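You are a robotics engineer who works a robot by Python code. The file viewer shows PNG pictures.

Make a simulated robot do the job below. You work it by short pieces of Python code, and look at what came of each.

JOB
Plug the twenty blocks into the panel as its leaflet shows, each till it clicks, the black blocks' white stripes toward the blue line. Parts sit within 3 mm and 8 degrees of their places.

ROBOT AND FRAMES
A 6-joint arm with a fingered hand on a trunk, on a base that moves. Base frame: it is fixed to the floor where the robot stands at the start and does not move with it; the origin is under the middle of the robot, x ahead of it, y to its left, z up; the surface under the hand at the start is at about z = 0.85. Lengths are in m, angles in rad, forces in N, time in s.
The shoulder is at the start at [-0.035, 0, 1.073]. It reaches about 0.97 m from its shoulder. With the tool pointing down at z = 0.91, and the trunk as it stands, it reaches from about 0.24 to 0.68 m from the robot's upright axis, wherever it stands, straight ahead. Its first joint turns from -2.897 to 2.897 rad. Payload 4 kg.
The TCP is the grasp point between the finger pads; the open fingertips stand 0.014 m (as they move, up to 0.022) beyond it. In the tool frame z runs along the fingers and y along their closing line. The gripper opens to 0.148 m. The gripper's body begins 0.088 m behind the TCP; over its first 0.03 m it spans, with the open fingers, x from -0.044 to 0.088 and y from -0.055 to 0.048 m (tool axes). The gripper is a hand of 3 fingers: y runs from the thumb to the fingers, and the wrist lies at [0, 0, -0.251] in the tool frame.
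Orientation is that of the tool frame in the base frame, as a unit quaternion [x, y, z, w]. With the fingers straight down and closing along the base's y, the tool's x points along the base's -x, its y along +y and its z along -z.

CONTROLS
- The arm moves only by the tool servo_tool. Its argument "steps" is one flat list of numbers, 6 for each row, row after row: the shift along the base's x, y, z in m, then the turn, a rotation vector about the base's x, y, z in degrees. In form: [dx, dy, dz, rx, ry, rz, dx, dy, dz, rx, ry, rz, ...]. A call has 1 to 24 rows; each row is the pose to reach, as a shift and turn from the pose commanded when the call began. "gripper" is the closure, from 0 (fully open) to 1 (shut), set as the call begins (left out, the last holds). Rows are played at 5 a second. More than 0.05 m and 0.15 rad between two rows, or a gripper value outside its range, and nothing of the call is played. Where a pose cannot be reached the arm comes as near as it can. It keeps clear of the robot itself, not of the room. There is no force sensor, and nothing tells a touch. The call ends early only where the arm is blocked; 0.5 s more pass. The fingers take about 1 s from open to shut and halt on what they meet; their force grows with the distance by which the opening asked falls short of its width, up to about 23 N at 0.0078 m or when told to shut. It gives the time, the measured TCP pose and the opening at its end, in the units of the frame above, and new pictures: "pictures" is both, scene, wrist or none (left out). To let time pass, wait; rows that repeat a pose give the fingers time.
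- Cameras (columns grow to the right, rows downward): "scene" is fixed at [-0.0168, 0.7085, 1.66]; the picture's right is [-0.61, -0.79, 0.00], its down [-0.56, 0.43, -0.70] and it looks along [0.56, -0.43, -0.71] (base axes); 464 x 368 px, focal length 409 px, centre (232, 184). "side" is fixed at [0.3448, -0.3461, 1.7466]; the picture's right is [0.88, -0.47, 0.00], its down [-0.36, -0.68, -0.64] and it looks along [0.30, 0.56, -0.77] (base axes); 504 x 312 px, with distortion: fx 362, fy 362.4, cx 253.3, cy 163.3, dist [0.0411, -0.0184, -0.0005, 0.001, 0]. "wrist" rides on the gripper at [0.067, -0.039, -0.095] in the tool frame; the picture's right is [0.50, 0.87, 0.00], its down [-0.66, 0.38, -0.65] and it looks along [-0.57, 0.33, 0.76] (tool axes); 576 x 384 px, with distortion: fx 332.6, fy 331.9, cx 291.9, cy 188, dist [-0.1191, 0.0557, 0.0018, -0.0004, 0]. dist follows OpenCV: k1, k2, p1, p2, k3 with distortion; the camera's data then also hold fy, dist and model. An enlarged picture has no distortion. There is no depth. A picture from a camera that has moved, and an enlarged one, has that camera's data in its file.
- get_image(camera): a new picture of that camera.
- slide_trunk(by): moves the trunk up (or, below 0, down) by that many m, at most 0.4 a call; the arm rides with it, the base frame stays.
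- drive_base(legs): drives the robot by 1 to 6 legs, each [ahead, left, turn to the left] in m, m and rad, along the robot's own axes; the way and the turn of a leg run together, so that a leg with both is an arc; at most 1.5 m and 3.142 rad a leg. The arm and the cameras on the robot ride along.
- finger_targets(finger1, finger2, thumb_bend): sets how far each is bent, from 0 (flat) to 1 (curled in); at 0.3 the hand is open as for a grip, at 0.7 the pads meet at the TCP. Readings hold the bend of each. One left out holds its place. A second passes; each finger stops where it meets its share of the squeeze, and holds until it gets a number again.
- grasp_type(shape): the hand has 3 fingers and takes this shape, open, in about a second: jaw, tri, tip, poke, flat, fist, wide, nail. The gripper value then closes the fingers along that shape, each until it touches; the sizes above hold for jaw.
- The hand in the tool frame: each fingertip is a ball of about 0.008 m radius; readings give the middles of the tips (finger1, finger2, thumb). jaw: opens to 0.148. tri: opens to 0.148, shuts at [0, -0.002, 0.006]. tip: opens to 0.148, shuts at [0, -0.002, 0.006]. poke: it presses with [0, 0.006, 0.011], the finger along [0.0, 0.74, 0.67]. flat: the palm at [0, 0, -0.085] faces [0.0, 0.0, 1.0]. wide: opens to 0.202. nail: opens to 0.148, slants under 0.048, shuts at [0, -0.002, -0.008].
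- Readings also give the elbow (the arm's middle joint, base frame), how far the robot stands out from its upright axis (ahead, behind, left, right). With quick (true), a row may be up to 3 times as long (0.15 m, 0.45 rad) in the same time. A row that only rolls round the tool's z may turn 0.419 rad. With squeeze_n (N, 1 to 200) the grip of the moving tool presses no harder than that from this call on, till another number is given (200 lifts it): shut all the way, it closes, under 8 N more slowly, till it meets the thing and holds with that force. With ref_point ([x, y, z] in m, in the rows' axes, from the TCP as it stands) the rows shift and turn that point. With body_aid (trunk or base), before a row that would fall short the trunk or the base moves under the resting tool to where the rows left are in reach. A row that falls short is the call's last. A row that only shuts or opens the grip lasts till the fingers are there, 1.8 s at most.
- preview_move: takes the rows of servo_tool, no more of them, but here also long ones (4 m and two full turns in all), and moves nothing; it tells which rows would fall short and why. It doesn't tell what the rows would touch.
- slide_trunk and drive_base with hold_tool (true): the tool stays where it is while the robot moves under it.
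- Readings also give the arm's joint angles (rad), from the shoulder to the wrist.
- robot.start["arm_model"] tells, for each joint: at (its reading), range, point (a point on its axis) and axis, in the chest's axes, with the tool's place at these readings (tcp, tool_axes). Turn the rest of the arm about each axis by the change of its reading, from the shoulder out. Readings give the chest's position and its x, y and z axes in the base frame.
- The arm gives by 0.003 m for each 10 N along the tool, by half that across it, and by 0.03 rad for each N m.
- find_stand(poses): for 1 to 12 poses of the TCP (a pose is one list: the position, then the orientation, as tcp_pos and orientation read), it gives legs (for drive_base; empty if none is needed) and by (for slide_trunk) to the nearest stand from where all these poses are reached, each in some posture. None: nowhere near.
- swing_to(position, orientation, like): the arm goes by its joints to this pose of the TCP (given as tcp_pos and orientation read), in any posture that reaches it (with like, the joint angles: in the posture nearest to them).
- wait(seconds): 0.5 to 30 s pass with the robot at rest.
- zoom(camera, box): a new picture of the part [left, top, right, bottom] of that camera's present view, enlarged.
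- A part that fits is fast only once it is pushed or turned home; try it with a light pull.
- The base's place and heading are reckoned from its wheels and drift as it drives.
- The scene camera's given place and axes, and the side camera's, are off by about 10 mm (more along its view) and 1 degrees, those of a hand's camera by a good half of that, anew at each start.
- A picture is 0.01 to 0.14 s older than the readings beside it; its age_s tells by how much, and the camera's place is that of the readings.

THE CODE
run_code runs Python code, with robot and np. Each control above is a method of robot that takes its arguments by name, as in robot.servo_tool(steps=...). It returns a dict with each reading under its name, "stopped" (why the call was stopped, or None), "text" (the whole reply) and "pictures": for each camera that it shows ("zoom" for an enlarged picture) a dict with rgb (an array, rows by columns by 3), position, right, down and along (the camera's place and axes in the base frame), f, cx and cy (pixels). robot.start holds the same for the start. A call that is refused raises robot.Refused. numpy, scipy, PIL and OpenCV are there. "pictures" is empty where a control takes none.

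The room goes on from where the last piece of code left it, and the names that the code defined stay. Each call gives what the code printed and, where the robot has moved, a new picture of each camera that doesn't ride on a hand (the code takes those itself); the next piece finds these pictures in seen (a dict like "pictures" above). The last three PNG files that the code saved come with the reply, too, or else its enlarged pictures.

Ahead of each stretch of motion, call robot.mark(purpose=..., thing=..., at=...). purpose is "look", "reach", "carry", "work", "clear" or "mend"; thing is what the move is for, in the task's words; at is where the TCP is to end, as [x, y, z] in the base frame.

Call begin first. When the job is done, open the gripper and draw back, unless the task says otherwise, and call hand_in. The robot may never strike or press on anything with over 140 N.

Request:
begin()

```text
The code runs in /workdir/runs/start0.
time_s: 0.0
tcp_pos: [0.3944, 0.1947, 1.129]
orientation: [-0.001, 1.0, -0.001, 0.0]
width: 0.1477
shape: jaw
bend: [0.3, 0.3, 0.3]
fingertips: [[0.0704, 0.0405, 0.0057], [-0.0709, 0.0407, 0.006], [-0.0001, -0.0823, 0.0059]]
joint angles: [-0.48, 0.091, 0.0, 1.576, -0.08, 1.325, -1.077]
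elbow: [0.0907, 0.033, 1.4246]
trunk travel left (down, up): [-0.225, 0.092]
robot x, y, heading: [-0.0032, 0.0041, 0.004]
stands out: [0.478, 0.302, 0.332, 0.26]
chest position: [-0.065, 0.0011, 1.0786]
chest axes: [[0.9857, 0.0, -0.1686], [0.0, 1.0, 0.0], [0.1686, 0.0, 0.9857]]
at 0 s; pictures: scene, side
```

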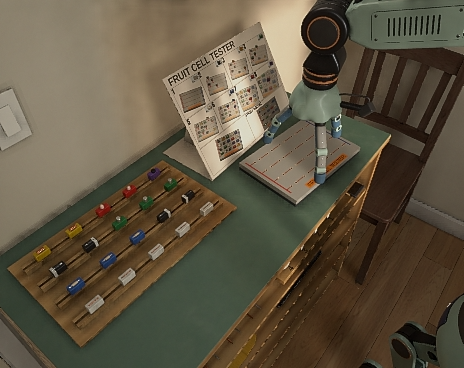

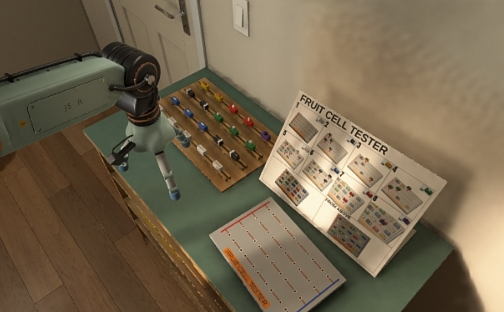

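```python
import json, os
from PIL import Image
print(robot.start.keys())
for k,v in robot.start.items():
    if k not in('pictures','text'): print(k, v)
print(robot.start['text'])
for k,v in robot.start['pictures'].items():
    print(k, {a:(b if a!='rgb' else b.shape) for a,b in v.items()})
def save(p,name):
    Image.fromarray(p['rgb']).save(name)
z=robot.zoom(camera='side',box=[250,80,460,290]); print(z['text'])
print({a:(b if a!='rgb' else b.shape) for a,b in z['pictures']['zoom'].items()})
save(z['pictures']['zoom'],'a.png')
z=robot.zoom(camera='scene',box=[0,150,240,350]); save(z['pictures']['zoom'],'b.png')
z=robot.get_image(camera='wrist'); save(z['pictures']['wrist'],'c.png')
print({a:(b if a!='rgb' else b.shape) for a,b in z['pictures']['wrist'].items()})
```

```text
dict_keys(['stopped', 'text', 'time_s', 'tcp_pos', 'orientation', 'width', 'shape', 'bend', 'fingertips', 'joint angles', 'elbow', 'trunk travel left (down, up)', 'robot x, y, heading', 'stands out', 'chest position', 'chest axes', 'pictures', 'arm_model'])
stopped None
time_s 0.0
tcp_pos [0.3944, 0.1947, 1.129]
orientation [-0.001, 1.0, -0.001, 0.0]
width 0.1477
shape jaw
bend [0.3, 0.3, 0.3]
fingertips [[0.0704, 0.0405, 0.0057], [-0.0709, 0.0407, 0.006], [-0.0001, -0.0823, 0.0059]]
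joint angles [-0.48, 0.091, 0.0, 1.576, -0.08, 1.325, -1.077]
elbow [0.0907, 0.033, 1.4246]
trunk travel left (down, up) [-0.225, 0.092]
robot x, y, heading [-0.0032, 0.0041, 0.004]
stands out [0.478, 0.302, 0.332, 0.26]
chest position [-0.065, 0.0011, 1.0786]
chest axes [[0.9857, 0.0, -0.1686], [0.0, 1.0, 0.0], [0.1686, 0.0, 0.9857]]
arm_model {'at': [-0.48031, 0.09111, 0.0, 1.57551, -0.08029, 1.32523, -1.07687], 'range': [[-2.86234, 2.86234], [-1.46608, 2.05949], [0.0, 0.0], [0.03491, 2.56563], [-2.86234, 2.86234], [-2.00713, 2.00713], [-3.00197, 3.00197]], 'point': [[0.03, 0.0, -0.1675], [0.03, 0.0, 0.0], [0.0391, 0.0047, 0.1119], [0.0938, 0.0332, 0.3694], [0.1947, 0.0858, 0.3966], [0.4021, 0.1939, 0.3742], [0.4139, 0.1939, 0.3052]], 'axis': [[0.0, 0.0, -1.0], [-0.462, 0.8869, 0.0], [0.0, 0.0, 0.0], [-0.462, 0.8869, 0.0], [0.8828, 0.4599, -0.0957], [-0.4674, 0.8805, -0.0798], [0.1685, 0.0001, -0.9857]], 'slides': [False, False, False, False, False, False, False], 'tcp': [0.4444, 0.1939, 0.1271], 'tool_axes': [[-0.9857, -0.0001, -0.1685], [-0.0001, 1.0, 0.0001], [0.1685, 0.0001, -0.9857]]}
time_s: 0.0
tcp_pos: [0.3944, 0.1947, 1.129]
orientation: [-0.001, 1.0, -0.001, 0.0]
width: 0.1477
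shape: jaw
bend: [0.3, 0.3, 0.3]
fingertips: [[0.0704, 0.0405, 0.0057], [-0.0709, 0.0407, 0.006], [-0.0001, -0.0823, 0.0059]]
joint angles: [-0.48, 0.091, 0.0, 1.576, -0.08, 1.325, -1.077]
elbow: [0.0907, 0.033, 1.4246]
trunk travel left (down, up): [-0.225, 0.092]
robot x, y, heading: [-0.0032, 0.0041, 0.004]
stands out: [0.478, 0.302, 0.332, 0.26]
chest position: [-0.065, 0.0011, 1.0786]
chest axes: [[0.9857, 0.0, -0.1686], [0.0, 1.0, 0.0], [0.1686, 0.0, 0.9857]]
scene {'position': array([-0.0168,  0.7085,  1.66  ]), 'right': array([-0.6082, -0.7938,  0.    ]), 'down': array([-0.5634,  0.4316, -0.7045]), 'along': array([ 0.5592, -0.4285, -0.7097]), 'f': 408.6, 'cx': 232.0, 'cy': 184.0, 'age_s': 0.09, 'rgb': (368, 464, 3)}
wrist {'position': array([0.3279, 0.1561, 1.2216]), 'right': array([-4.988e-01,  8.668e-01, -5.000e-04]), 'down': array([0.6558, 0.3777, 0.6537]), 'along': array([ 0.5669,  0.3258, -0.7567]), 'f': 332.6, 'cx': 291.9, 'cy': 188.0, 'fy': 331.9, 'dist': array([-0.1191,  0.0557,  0.0018, -0.0004,  0.    ]), 'model': 'radial', 'age_s': 0.098, 'rgb': (384, 576, 3)}
side {'position': array([ 0.3448, -0.3461,  1.7466]), 'right': array([ 0.8843, -0.4669,  0.    ]), 'down': array([-0.3605, -0.6827, -0.6356]), 'along': array([ 0.2968,  0.562 , -0.772 ]), 'f': 362.0, 'cx': 253.3, 'cy': 163.3, 'fy': 362.4, 'dist': array([ 0.0411, -0.0184, -0.0005,  0.001 ,  0.    ]), 'model': 'radial', 'age_s': 0.094, 'rgb': (312, 504, 3)}
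1.50 times; it has an f, cx and cy of its own
{'position': array([ 0.3448, -0.3461,  1.7466]), 'right': array([ 0.8843, -0.4669,  0.    ]), 'down': array([-0.3605, -0.6827, -0.6356]), 'along': array([ 0.2968,  0.562 , -0.772 ]), 'f': 541.4, 'cx': 111.1, 'cy': 124.1, 'age_s': 0.094, 'rgb': (313, 504, 3)}
{'position': array([0.3279, 0.1561, 1.2216]), 'right': array([-4.988e-01,  8.668e-01, -5.000e-04]), 'down': array([0.6558, 0.3777, 0.6537]), 'along': array([ 0.5669,  0.3258, -0.7567]), 'f': 332.6, 'cx': 291.9, 'cy': 188.0, 'fy': 331.9, 'dist': array([-0.1191,  0.0557,  0.0018, -0.0004,  0.    ]), 'model': 'radial', 'age_s': 0.098, 'rgb': (384, 576, 3)}
at 0 s; pictures: a.png, b.png, c.png
```

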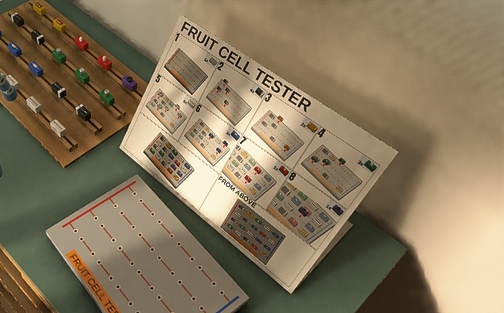

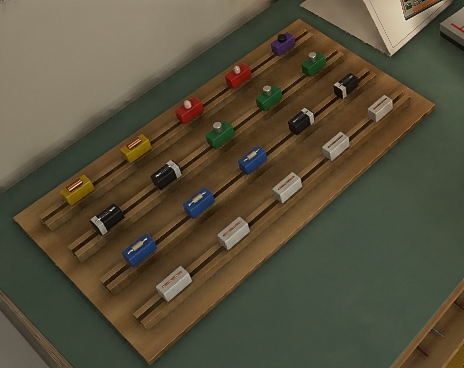

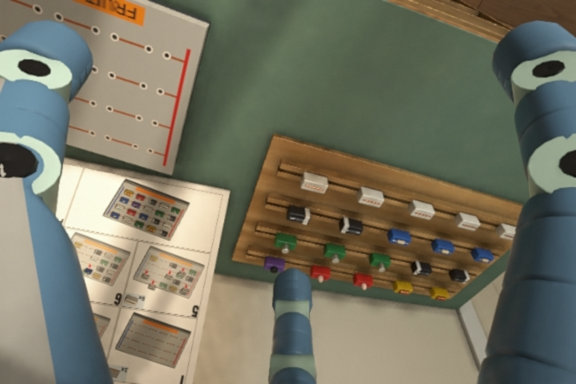

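```python
def zm(cam,box,name=None,scale=1):
    z=robot.zoom(camera=cam,box=list(box)); p=z['pictures']['zoom']
    if name:
        im=Image.fromarray(p['rgb'])
        if scale!=1: im=im.resize((int(im.width*scale),int(im.height*scale)),Image.LANCZOS)
        im.save(name)
    print(z['text'], p['rgb'].shape, p['f'])
    return p
p=zm('side',[318,212,402,264],'a.png',2)
p=zm('side',[270,100,354,152],'b.png',2)
p=zm('scene',[195,115,272,176],'c.png',2)
```

```text
6.03 times; it has an f, cx and cy of its own (313, 504, 3) 2182.0
6.02 times; it has an f, cx and cy of its own (313, 504, 3) 2179.9
6.03 times; it has an f, cx and cy of its own (368, 464, 3) 2462.4
at 0 s; pictures: a.png, b.png, c.png
```

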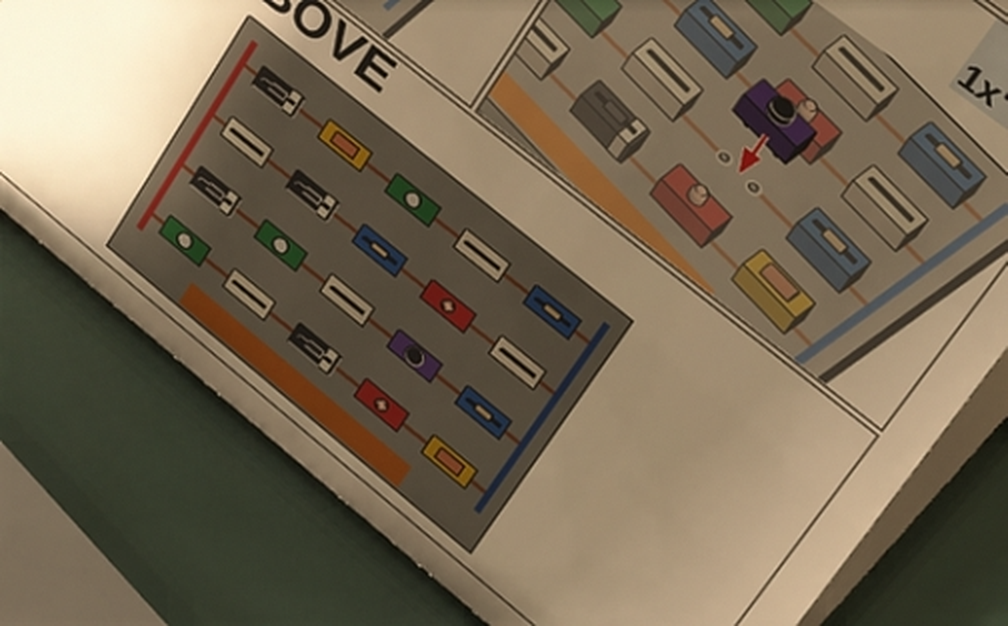

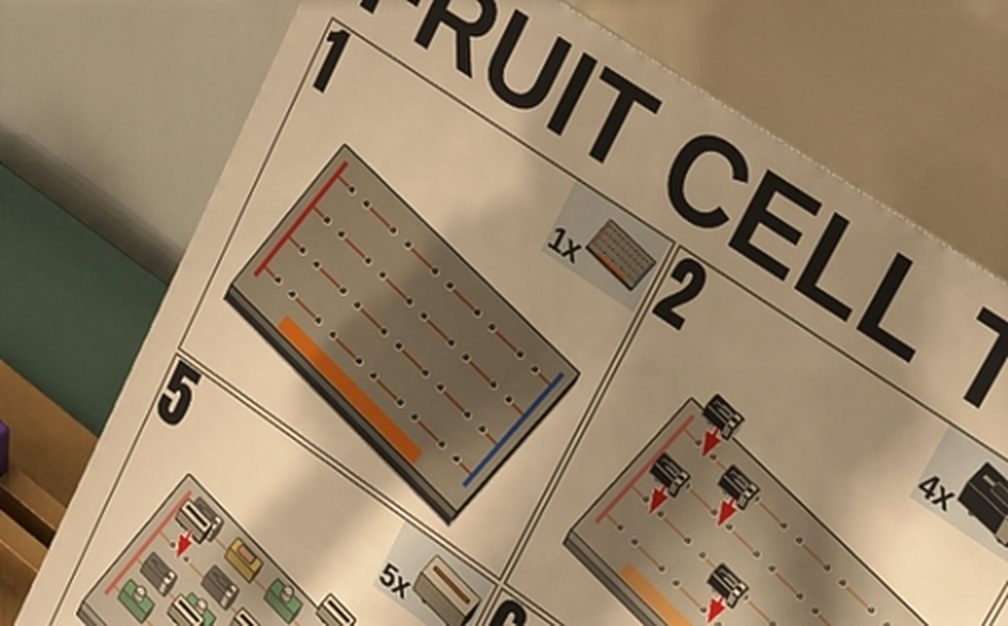

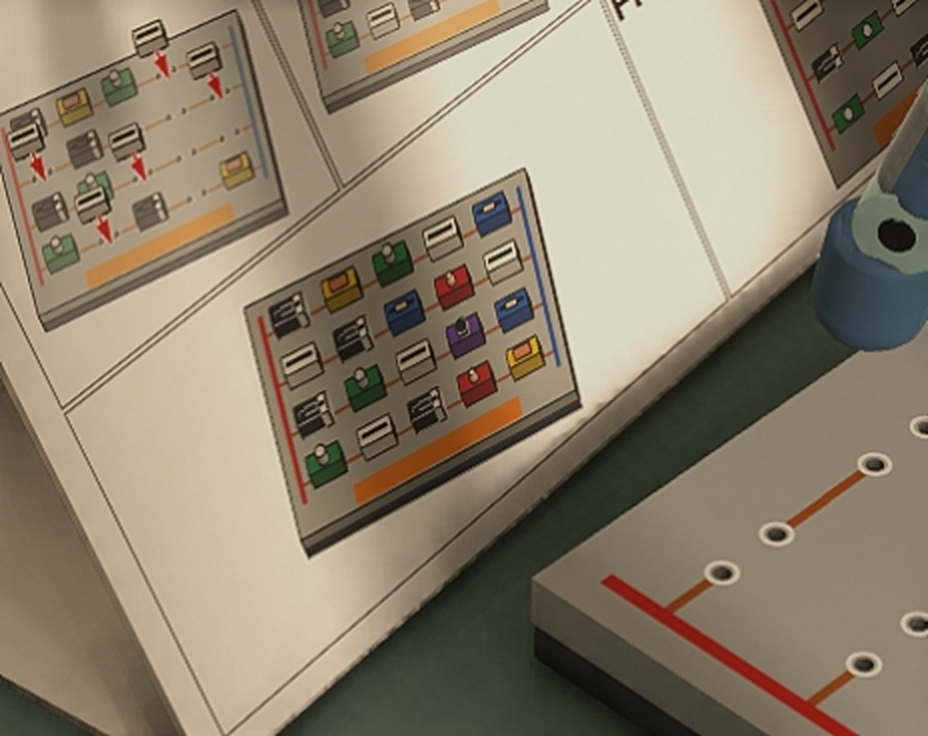

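```python
p=zm('side',[310,118,410,180],'a.png',2)
p=zm('side',[360,155,460,217],'b.png',2)
p=zm('side',[270,138,380,206],'c.png',2)
```

```text
5.06 times; it has an f, cx and cy of its own (313, 504, 3) 1832.5
5.07 times; it has an f, cx and cy of its own (313, 504, 3) 1835.0
4.60 times; it has an f, cx and cy of its own (313, 504, 3) 1666.5
at 0 s; pictures: a.png, b.png, c.png
```

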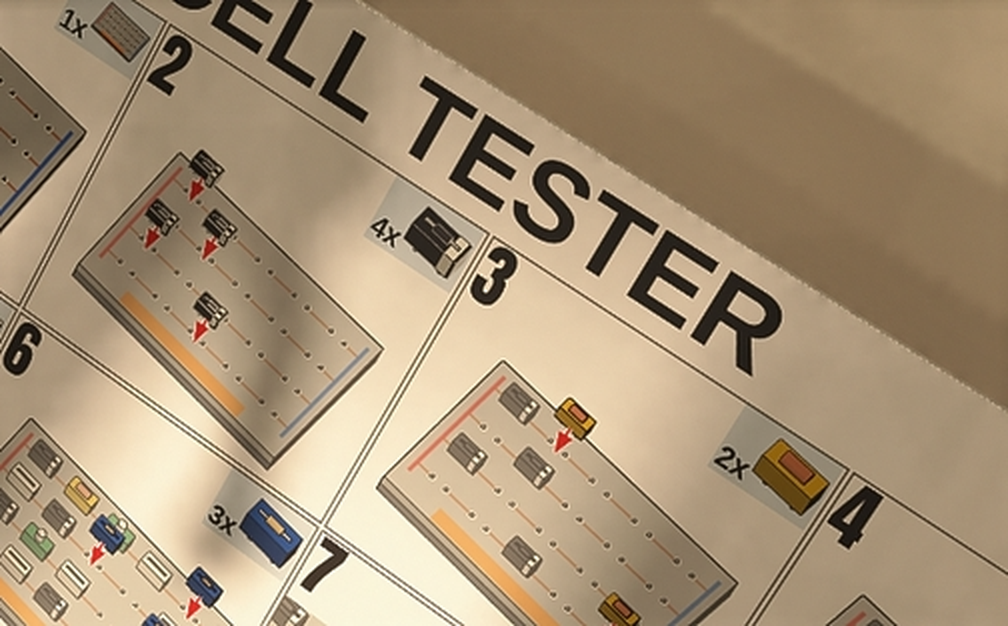

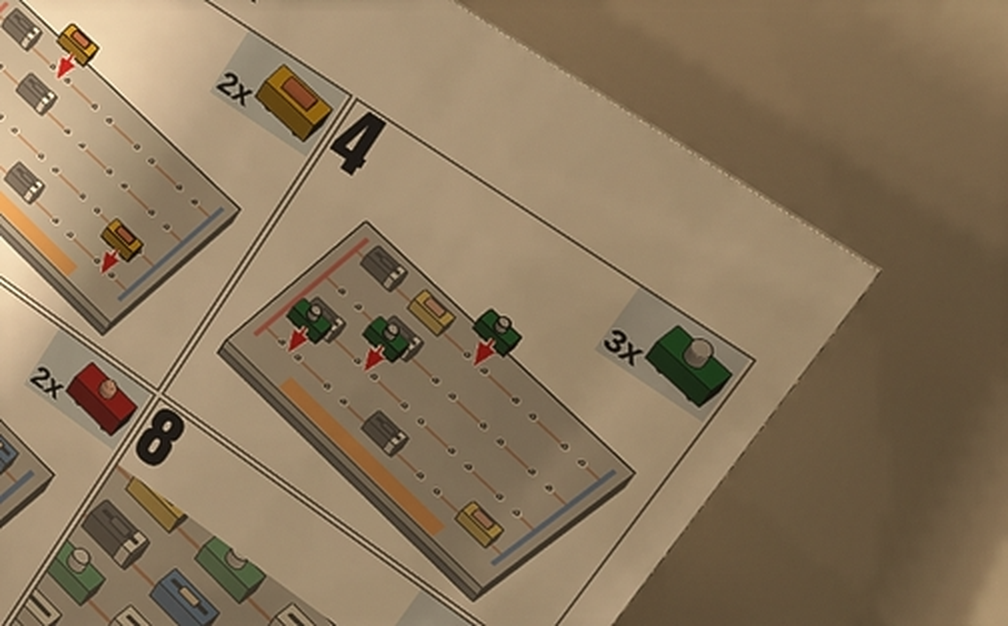

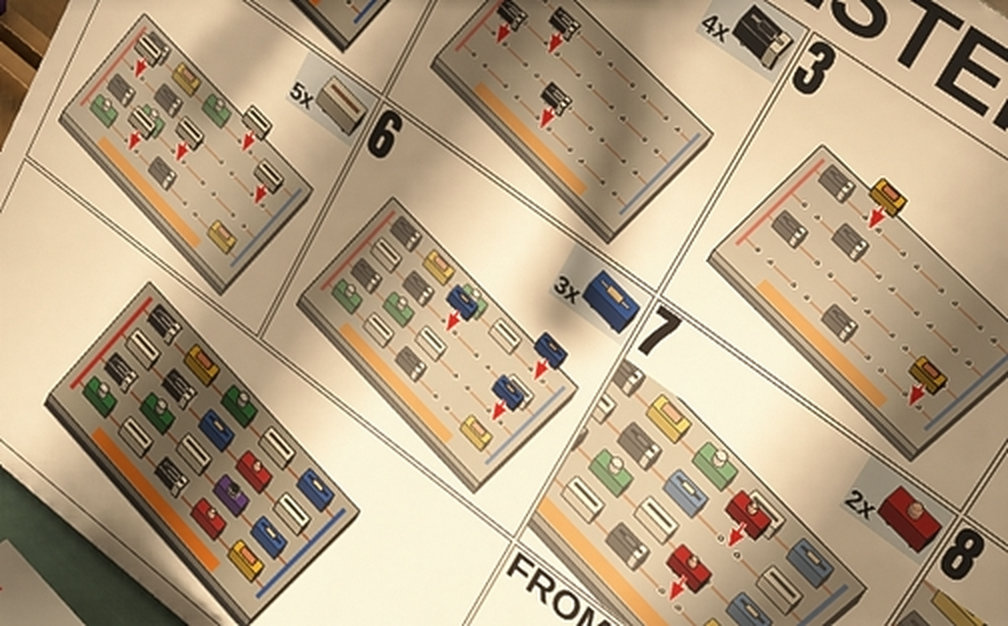

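```python
p=zm('side',[325,172,435,240],'a.png',2)
p=zm('side',[190,190,386,312],'b.png',2)
p=zm('scene',[232,110,366,216],'c.png',2)
```

```text
4.61 times; it has an f, cx and cy of its own (313, 504, 3) 1670.6
2.58 times; it has an f, cx and cy of its own (313, 504, 3) 934.5
3.46 times; it has an f, cx and cy of its own (368, 464, 3) 1415.0
at 0 s; pictures: a.png, b.png, c.png
```

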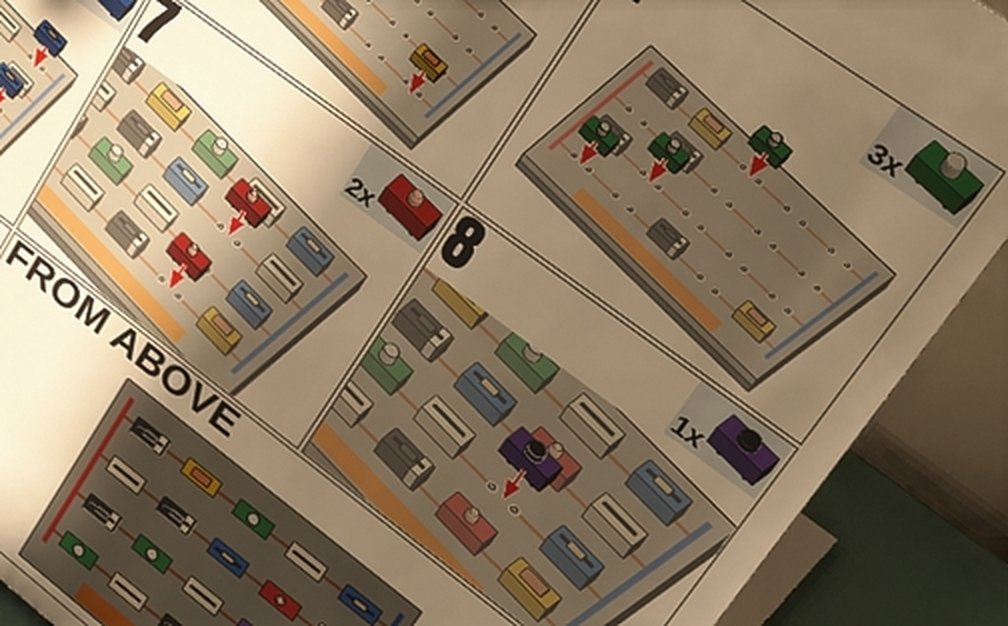

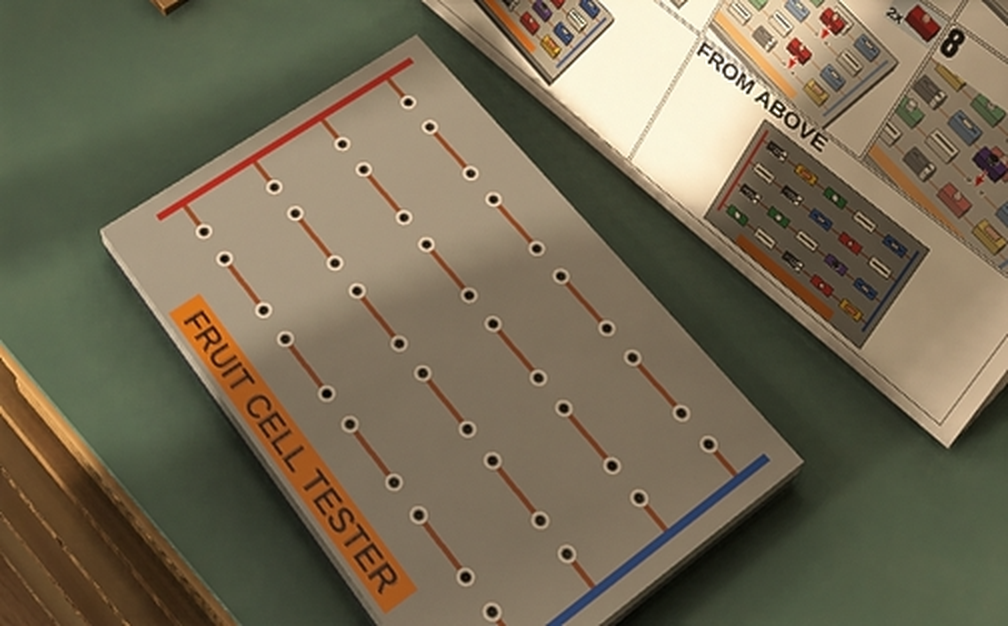

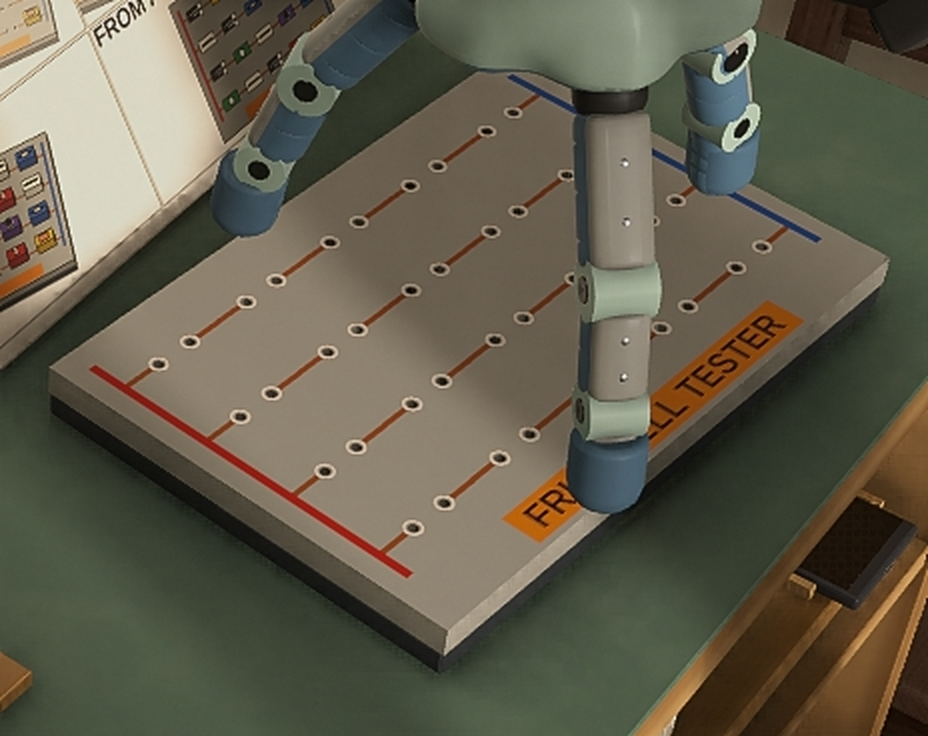

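```python
p=zm('scene',[20,235,97,296],'a.png',2)
p=zm('scene',[140,160,217,221],'b.png',2)
p=zm('wrist',[250,160,400,290],'c.png',2)
```

```text
6.03 times; it has an f, cx and cy of its own (368, 464, 3) 2462.4
6.03 times; it has an f, cx and cy of its own (368, 464, 3) 2462.4
2.89 times; it has an f, cx and cy of its own (384, 576, 3) 961.4
at 0 s; pictures: a.png, b.png, c.png
```

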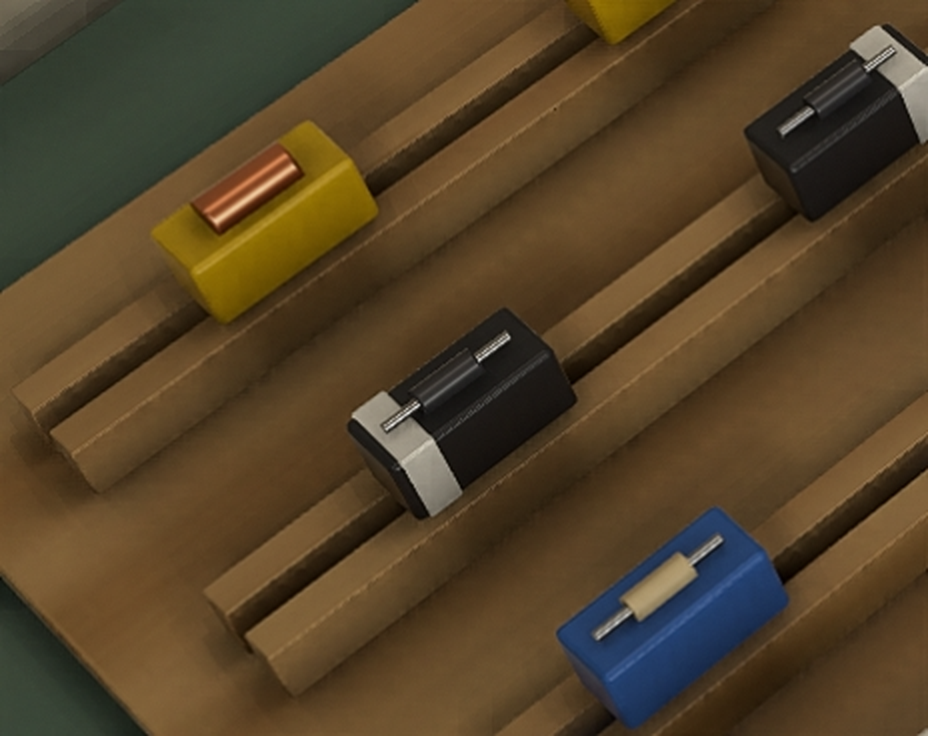

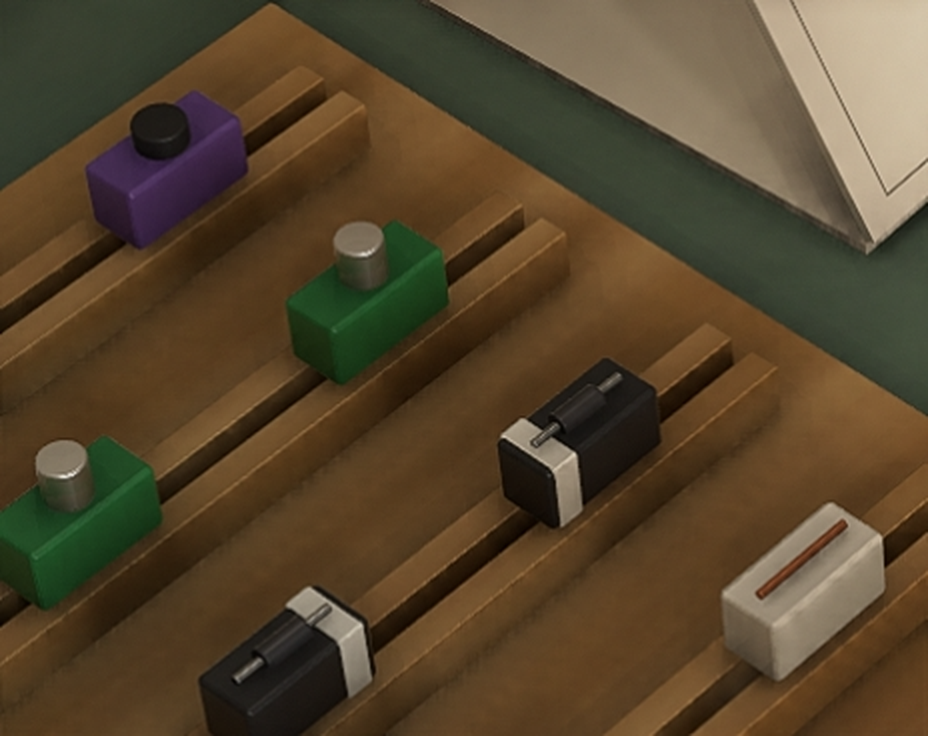

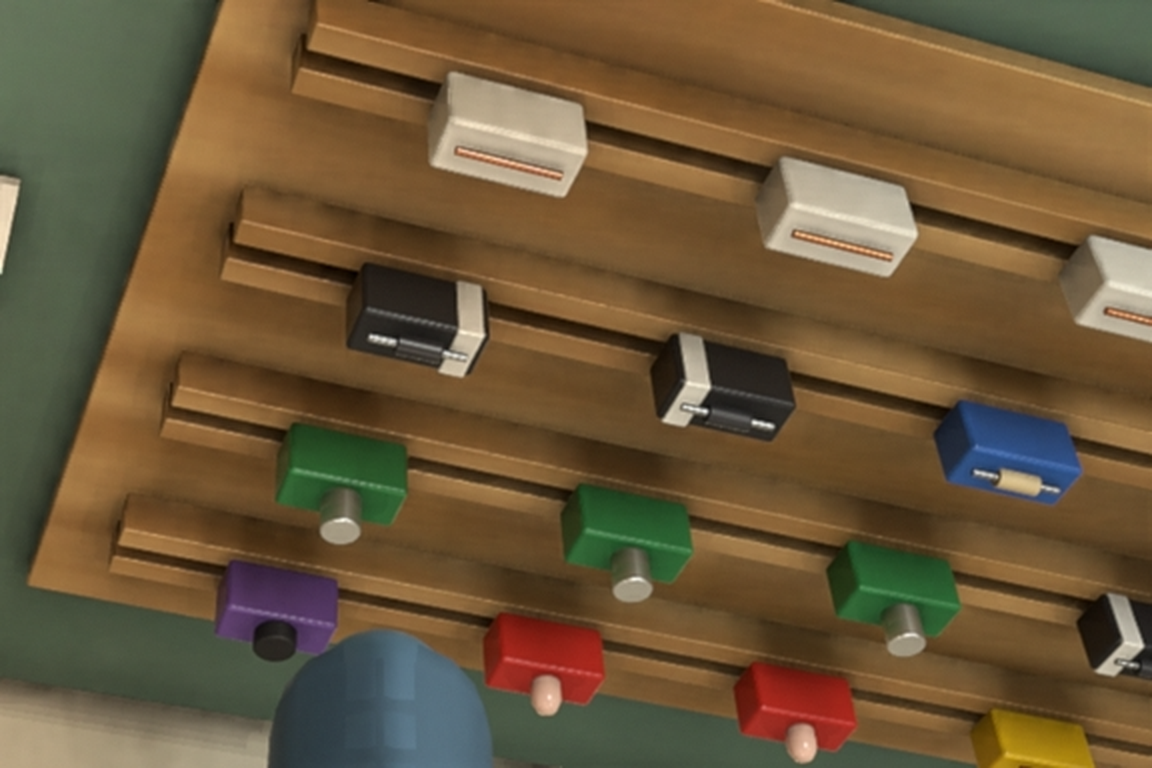

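```python
import cv2, pickle, time
from scipy.spatial.transform import Rotation as Rot
from scipy.optimize import least_squares
SZ={'scene':(464,368),'side':(504,312),'wrist':(576,384)}
def camR(p): return np.array([p['right'],p['down'],p['along']],float)
def orth(R):
    u,s,vt=np.linalg.svd(R); return u@vt
def zoomp(cam,box):
    return robot.zoom(camera=cam,box=[float(b) for b in box])['pictures']['zoom']
def mosaic(cam,box,k=6.0):
    W,H=SZ[cam]; w,h=W/k,H/k
    l,t,r,b=box
    nx=max(1,int(np.ceil((r-l-w)/(w*0.85)))+1); ny=max(1,int(np.ceil((b-t-h)/(h*0.85)))+1)
    tiles=[]
    for j in range(ny):
        for i in range(nx):
            x0=l+(r-l-w)*(i/(nx-1) if nx>1 else .5); y0=t+(b-t-h)*(j/(ny-1) if ny>1 else .5)
            x0=min(max(x0,0),W-w); y0=min(max(y0,0),H-h)
            tiles.append(zoomp(cam,[x0,y0,x0+w,y0+h]))
    return stitch(tiles)
def stitch(tiles):
    f=np.mean([p['f'] for p in tiles])
    ex=[]
    for p in tiles:
        Hh,Ww=p['rgb'].shape[:2]
        ex.append([(0-p['cx'])/p['f'],(0-p['cy'])/p['f'],(Ww-p['cx'])/p['f'],(Hh-p['cy'])/p['f']])
    ex=np.array(ex); x0,y0=ex[:,0].min(),ex[:,1].min(); x1,y1=ex[:,2].max(),ex[:,3].max()
    Wm,Hm=int((x1-x0)*f),int((y1-y0)*f); cx,cy=-x0*f,-y0*f
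    acc=np.zeros((Hm,Wm,3),np.float32); wt=np.zeros((Hm,Wm),np.float32)
    for p in tiles:
        s=f/p['f']; Hh,Ww=p['rgb'].shape[:2]
        # continuous coords: pixel i covers [i,i+1]
        M=np.array([[s,0,cx-0.5-s*(p['cx']-0.5)],[0,s,cy-0.5-s*(p['cy']-0.5)]])
        yy,xx=np.mgrid[:Hh,:Ww]; w=(np.minimum(np.minimum(xx,Ww-1-xx),np.minimum(yy,Hh-1-yy))+0.01).astype(np.float32)**2
        im=cv2.warpAffine(p['rgb'].astype(np.float32),M,(Wm,Hm),flags=cv2.INTER_CUBIC,borderMode=cv2.BORDER_REPLICATE)
        ww=cv2.warpAffine(w,M,(Wm,Hm))
        acc+=im*ww[...,None]; wt+=ww
    out=dict(tiles[0]); out.update(rgb=np.clip(acc/np.maximum(wt,1e-6)[...,None],0,255).astype(np.uint8),f=f,cx=cx-0.5,cy=cy-0.5,tiles=tiles)
    return out
t=time.time()
M0={}
M0['side_panel']=mosaic('side',[200,190,355,312])
M0['scene_panel']=mosaic('scene',[232,112,366,212])
M0['wrist_panel']=mosaic('wrist',[0,0,220,185],4)
print(time.time()-t)
for k,n in zip(M0,'abc'): save(M0[k],n+'.png'); print(k,M0[k]['rgb'].shape,M0[k]['f'],M0[k]['cx'],M0[k]['cy'],len(M0[k]['tiles']))
for p in M0['wrist_panel']['tiles']: print(p['f'],p['cx'],p['cy'],p['along'],p['position'])
for p in M0['side_panel']['tiles']: print(p['f'],p['cx'],p['cy'],p['along'])
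```

```text
8.499359846115112
side_panel (731, 930, 3) 2179.15 320.1460706726788 -160.3217125241557 6
scene_panel (600, 804, 3) 2452.8 -0.5 431.69999999999993 4
wrist_panel (726, 874, 3) 1204.6166666666668 1130.1860345691384 730.6588635604543 6
1197.6 1124.1 726.9 [ 0.5669  0.3258 -0.7567] [0.3279 0.1561 1.2216]
1185.0 827.8 717.7 [ 0.5669  0.3258 -0.7567] [0.3279 0.1561 1.2216]
1195.3 1120.7 557.2 [ 0.5669  0.3258 -0.7567] [0.3279 0.1561 1.2216]
1218.6 839.7 559.8 [ 0.5669  0.3258 -0.7567] [0.3279 0.1561 1.2216]
1194.6 1118.9 389.1 [ 0.5669  0.3258 -0.7567] [0.3279 0.1561 1.2216]
1236.6 844.7 392.5 [ 0.5669  0.3258 -0.7567] [0.3279 0.1561 1.2216]
2173.4 319.8 -159.4 [ 0.2968  0.562  -0.772 ]
2182.0 -106.3 -160.4 [ 0.2968  0.562  -0.772 ]
2175.6 319.6 -368.8 [ 0.2968  0.562  -0.772 ]
2182.0 -106.1 -369.8 [ 0.2968  0.562  -0.772 ]
2177.7 319.9 -577.8 [ 0.2968  0.562  -0.772 ]
2184.2 -105.9 -578.7 [ 0.2968  0.562  -0.772 ]
at 0 s; pictures: a.png, b.png, c.png
```

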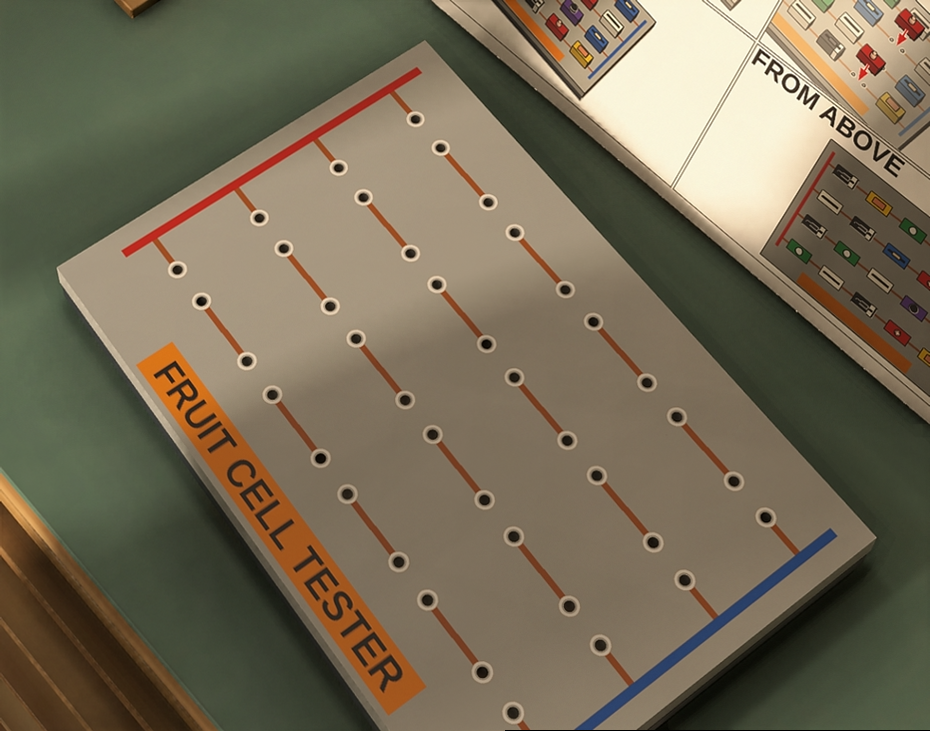

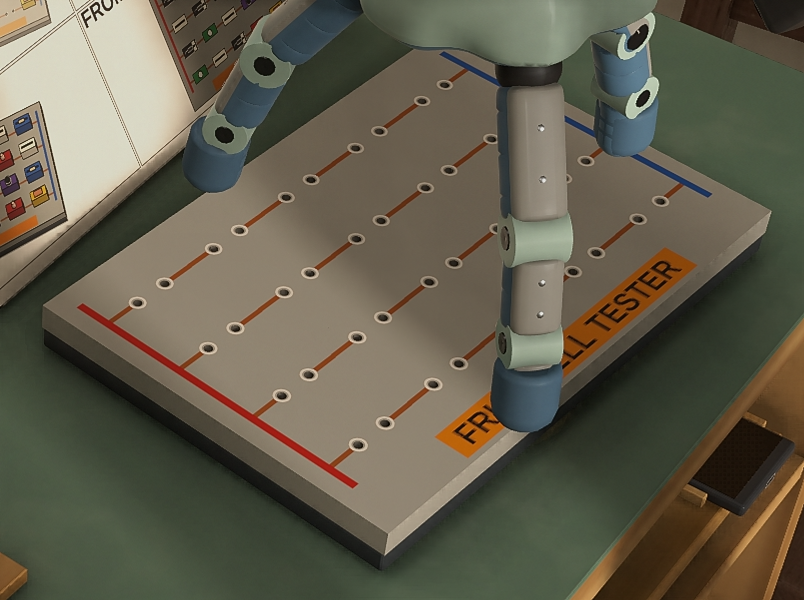

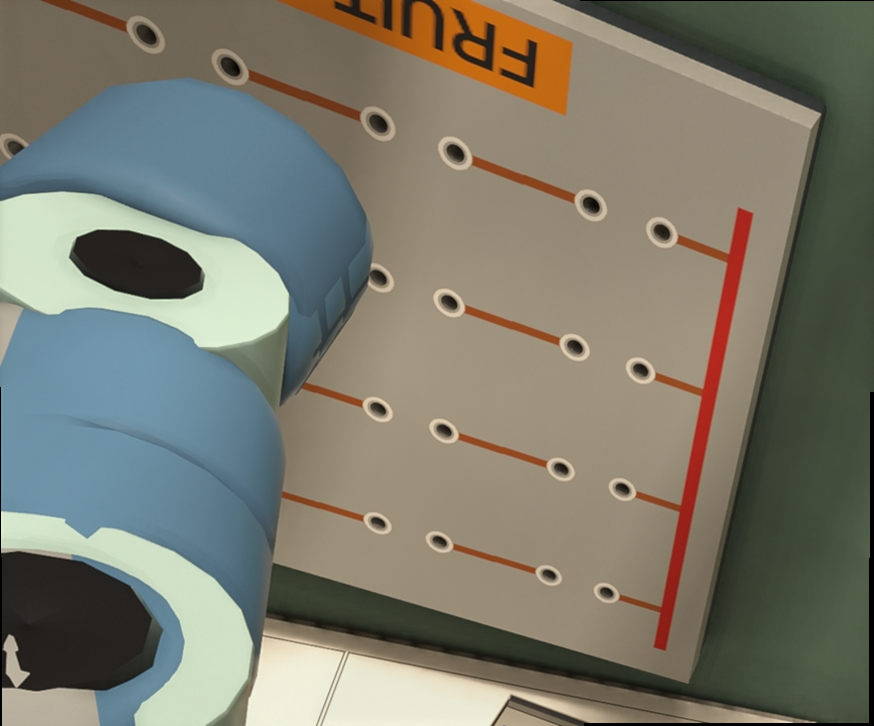

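```python
from scipy import ndimage as ndi
def ray(p,uv):
    d=np.array([(uv[0]-p['cx'])/p['f'],(uv[1]-p['cy'])/p['f'],1.0])@camR(p); return d/np.linalg.norm(d)
def onz(p,uv,z):
    d=ray(p,uv); o=np.array(p['position']); return o+d*(z-o[2])/d[2]
def proj(p,X):
    q=(np.atleast_2d(X)-p['position'])@camR(p).T
    return np.stack([p['f']*q[:,0]/q[:,2]+p['cx'],p['f']*q[:,1]/q[:,2]+p['cy']],1)
def tri(obs):
    A=np.zeros((3,3));b=np.zeros(3)
    for p,uv in obs:
        d=ray(p,uv);Mx=np.eye(3)-np.outer(d,d);A+=Mx;b+=Mx@p['position']
    return np.linalg.solve(A,b)
man={'side_panel':{(0,0):(415,119),(3,0):(177,269),(0,9):(766,517),(3,8):(482,672),(0,1):(440,148),(3,1):(201,301)},
'scene_panel':{(0,0):(137,302),(3,0):(358,445),(0,9):(444,85),(3,8):(638,219),(0,1):(164,283),(3,1):(385,423)},
'wrist_panel':{(0,0):(606,593),(3,0):(661,232),(0,1):(548,574),(3,1):(590,204),(0,3):(377,522),(3,5):(145,34)}}
for key in [(0,0),(3,0),(0,9),(3,8),(0,1),(3,1)]:
    obs=[(M0[k],man[k][key]) for k in man if key in man[k]]
    print(key,tri(obs).round(4),[onz(p,uv,0.875).round(4) for p,uv in obs])
```

```text
(0, 0) [0.6404 0.1194 0.8626] [array([0.64  , 0.1177, 0.875 ]), array([0.631 , 0.1297, 0.875 ]), array([0.6236, 0.1167, 0.875 ])]
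(3, 0) [0.505  0.1011 0.8628] [array([0.5077, 0.099 , 0.875 ]), array([0.4973, 0.112 , 0.875 ]), array([0.4932, 0.0994, 0.875 ])]
(0, 9) [ 0.6744 -0.1162  0.8658] [array([ 0.6735, -0.1175,  0.875 ]), array([ 0.6633, -0.1064,  0.875 ])]
(3, 8) [ 0.5374 -0.1157  0.8651] [array([ 0.5379, -0.1171,  0.875 ]), array([ 0.5275, -0.1055,  0.875 ])]
(0, 1) [0.6427 0.0999 0.8626] [array([0.6425, 0.0986, 0.875 ]), array([0.6335, 0.1107, 0.875 ]), array([0.6256, 0.0975, 0.875 ])]
(3, 1) [0.5074 0.0816 0.8632] [array([0.5103, 0.0798, 0.875 ]), array([0.5   , 0.0927, 0.875 ]), array([0.4955, 0.0803, 0.875 ])]
at 0 s; pictures: none, as the robot has not moved
```

```python
def hole_uv(r,j,P=0.054,d=0.019,Q=0.045):
    return np.array([(j//2-2)*P+((j%2)-0.5)*d,(1.5-r)*Q])
def refine_ring(img,Hm,c,res=0.0001,R=0.008):
    # Hm: panel metres -> pixel ; c: approx centre in panel metres. returns pixel centre, radius, rms
    g=img.astype(np.float32).mean(2)
    c=np.array(c,float)
    for it in range(3):
        th=np.linspace(0,2*np.pi,72,endpoint=False); rr=np.arange(0.0022,0.0066,0.00005)
        pts=c+np.stack([np.outer(np.cos(th),rr),np.outer(np.sin(th),rr)],-1)
        px=cv2.perspectiveTransform(pts.reshape(-1,1,2),Hm).reshape(len(th),len(rr),2)
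        if px[...,0].min()<1 or px[...,1].min()<1 or px[...,0].max()>g.shape[1]-2 or px[...,1].max()>g.shape[0]-2: return None
        v=ndi.map_coordinates(g,[px[...,1],px[...,0]],order=3 if False else 1)
        dv=ndi.gaussian_filter1d(v,4,axis=1,order=1)
        k=np.argmin(dv,1); st=-dv[np.arange(len(th)),k]
        e=pts[np.arange(len(th)),k]
        ok=(np.abs(np.sin(th))>0.35)&(k>0)&(k<len(rr)-1)
        if ok.sum()<30: return None
        s=least_squares(lambda x:(np.linalg.norm(e[ok]-x[:2],axis=1)-x[2])*1000,[c[0],c[1],0.004],loss='soft_l1',f_scale=0.1,x_scale=0.001)
        c=s.x[:2]
    rms=np.sqrt(np.mean(s.fun**2))
    return cv2.perspectiveTransform(c.reshape(1,1,2),Hm).ravel(),s.x[2],rms,st[ok].mean()
def find_rings(p,Hm,maxrms=0.15,show=None):
    out={}
    for it in range(2):
        out={}
        for r in range(4):
            for j in range(10):
                a=refine_ring(p['rgb'],Hm,hole_uv(r,j))
                if a is not None and a[2]<maxrms and 0.0034<a[1]<0.0048: out[(r,j)]=a
        if len(out)>=6 and len({k[0] for k in out})>1 and len({k[1]//2 for k in out})>1:
            Hn,_=cv2.findHomography(np.array([hole_uv(*k) for k in out]),np.array([a[0] for a in out.values()]),0)
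            if Hn is not None: Hm=Hn
    return out,Hm
RG={}
for k in man:
    Hm,_=cv2.findHomography(np.array([hole_uv(*q) for q in man[k]]),np.array(list(man[k].values()),float),0)
    o,Hm=find_rings(M0[k],Hm); RG[k]=o
    res=np.array([cv2.perspectiveTransform(a[0].reshape(1,1,2),np.linalg.inv(Hm)).ravel()-hole_uv(*q) for q,a in o.items()])*1000
    print(k,len(o),np.mean([a[1] for a in o.values()]),np.mean([a[2] for a in o.values()]),res.std(0), np.mean([r[0]*(1 if q[1]%2 else -1) for r,q in zip(res,o)]))
M0['scene_tray']=mosaic('scene',[0,155,245,350])
M0['side_tray']=mosaic('side',[150,70,285,200])
M0['wrist_tray']=mosaic('wrist',[225,125,530,320],4)
for k,n in zip(['scene_tray','side_tray','wrist_tray'],'abc'): save(M0[k],n+'.png'); print(k,M0[k]['rgb'].shape)
```

```text
side_panel 39 0.0042242254125812026 0.06112163572591482 [0.03632126 0.05541604] 0.004395587644573791
scene_panel 33 0.004240533773462188 0.09904226432258008 [0.04445554 0.02967842] -0.004606954438833535
wrist_panel 17 0.004248727646225742 0.060576685541264205 [0.00941715 0.00940223] 0.0018330060220603035
scene_tray (1170, 1470, 3)
side_tray (780, 809, 3)
wrist_tray (797, 1226, 3)
at 0 s; pictures: a.png, b.png, c.png
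```

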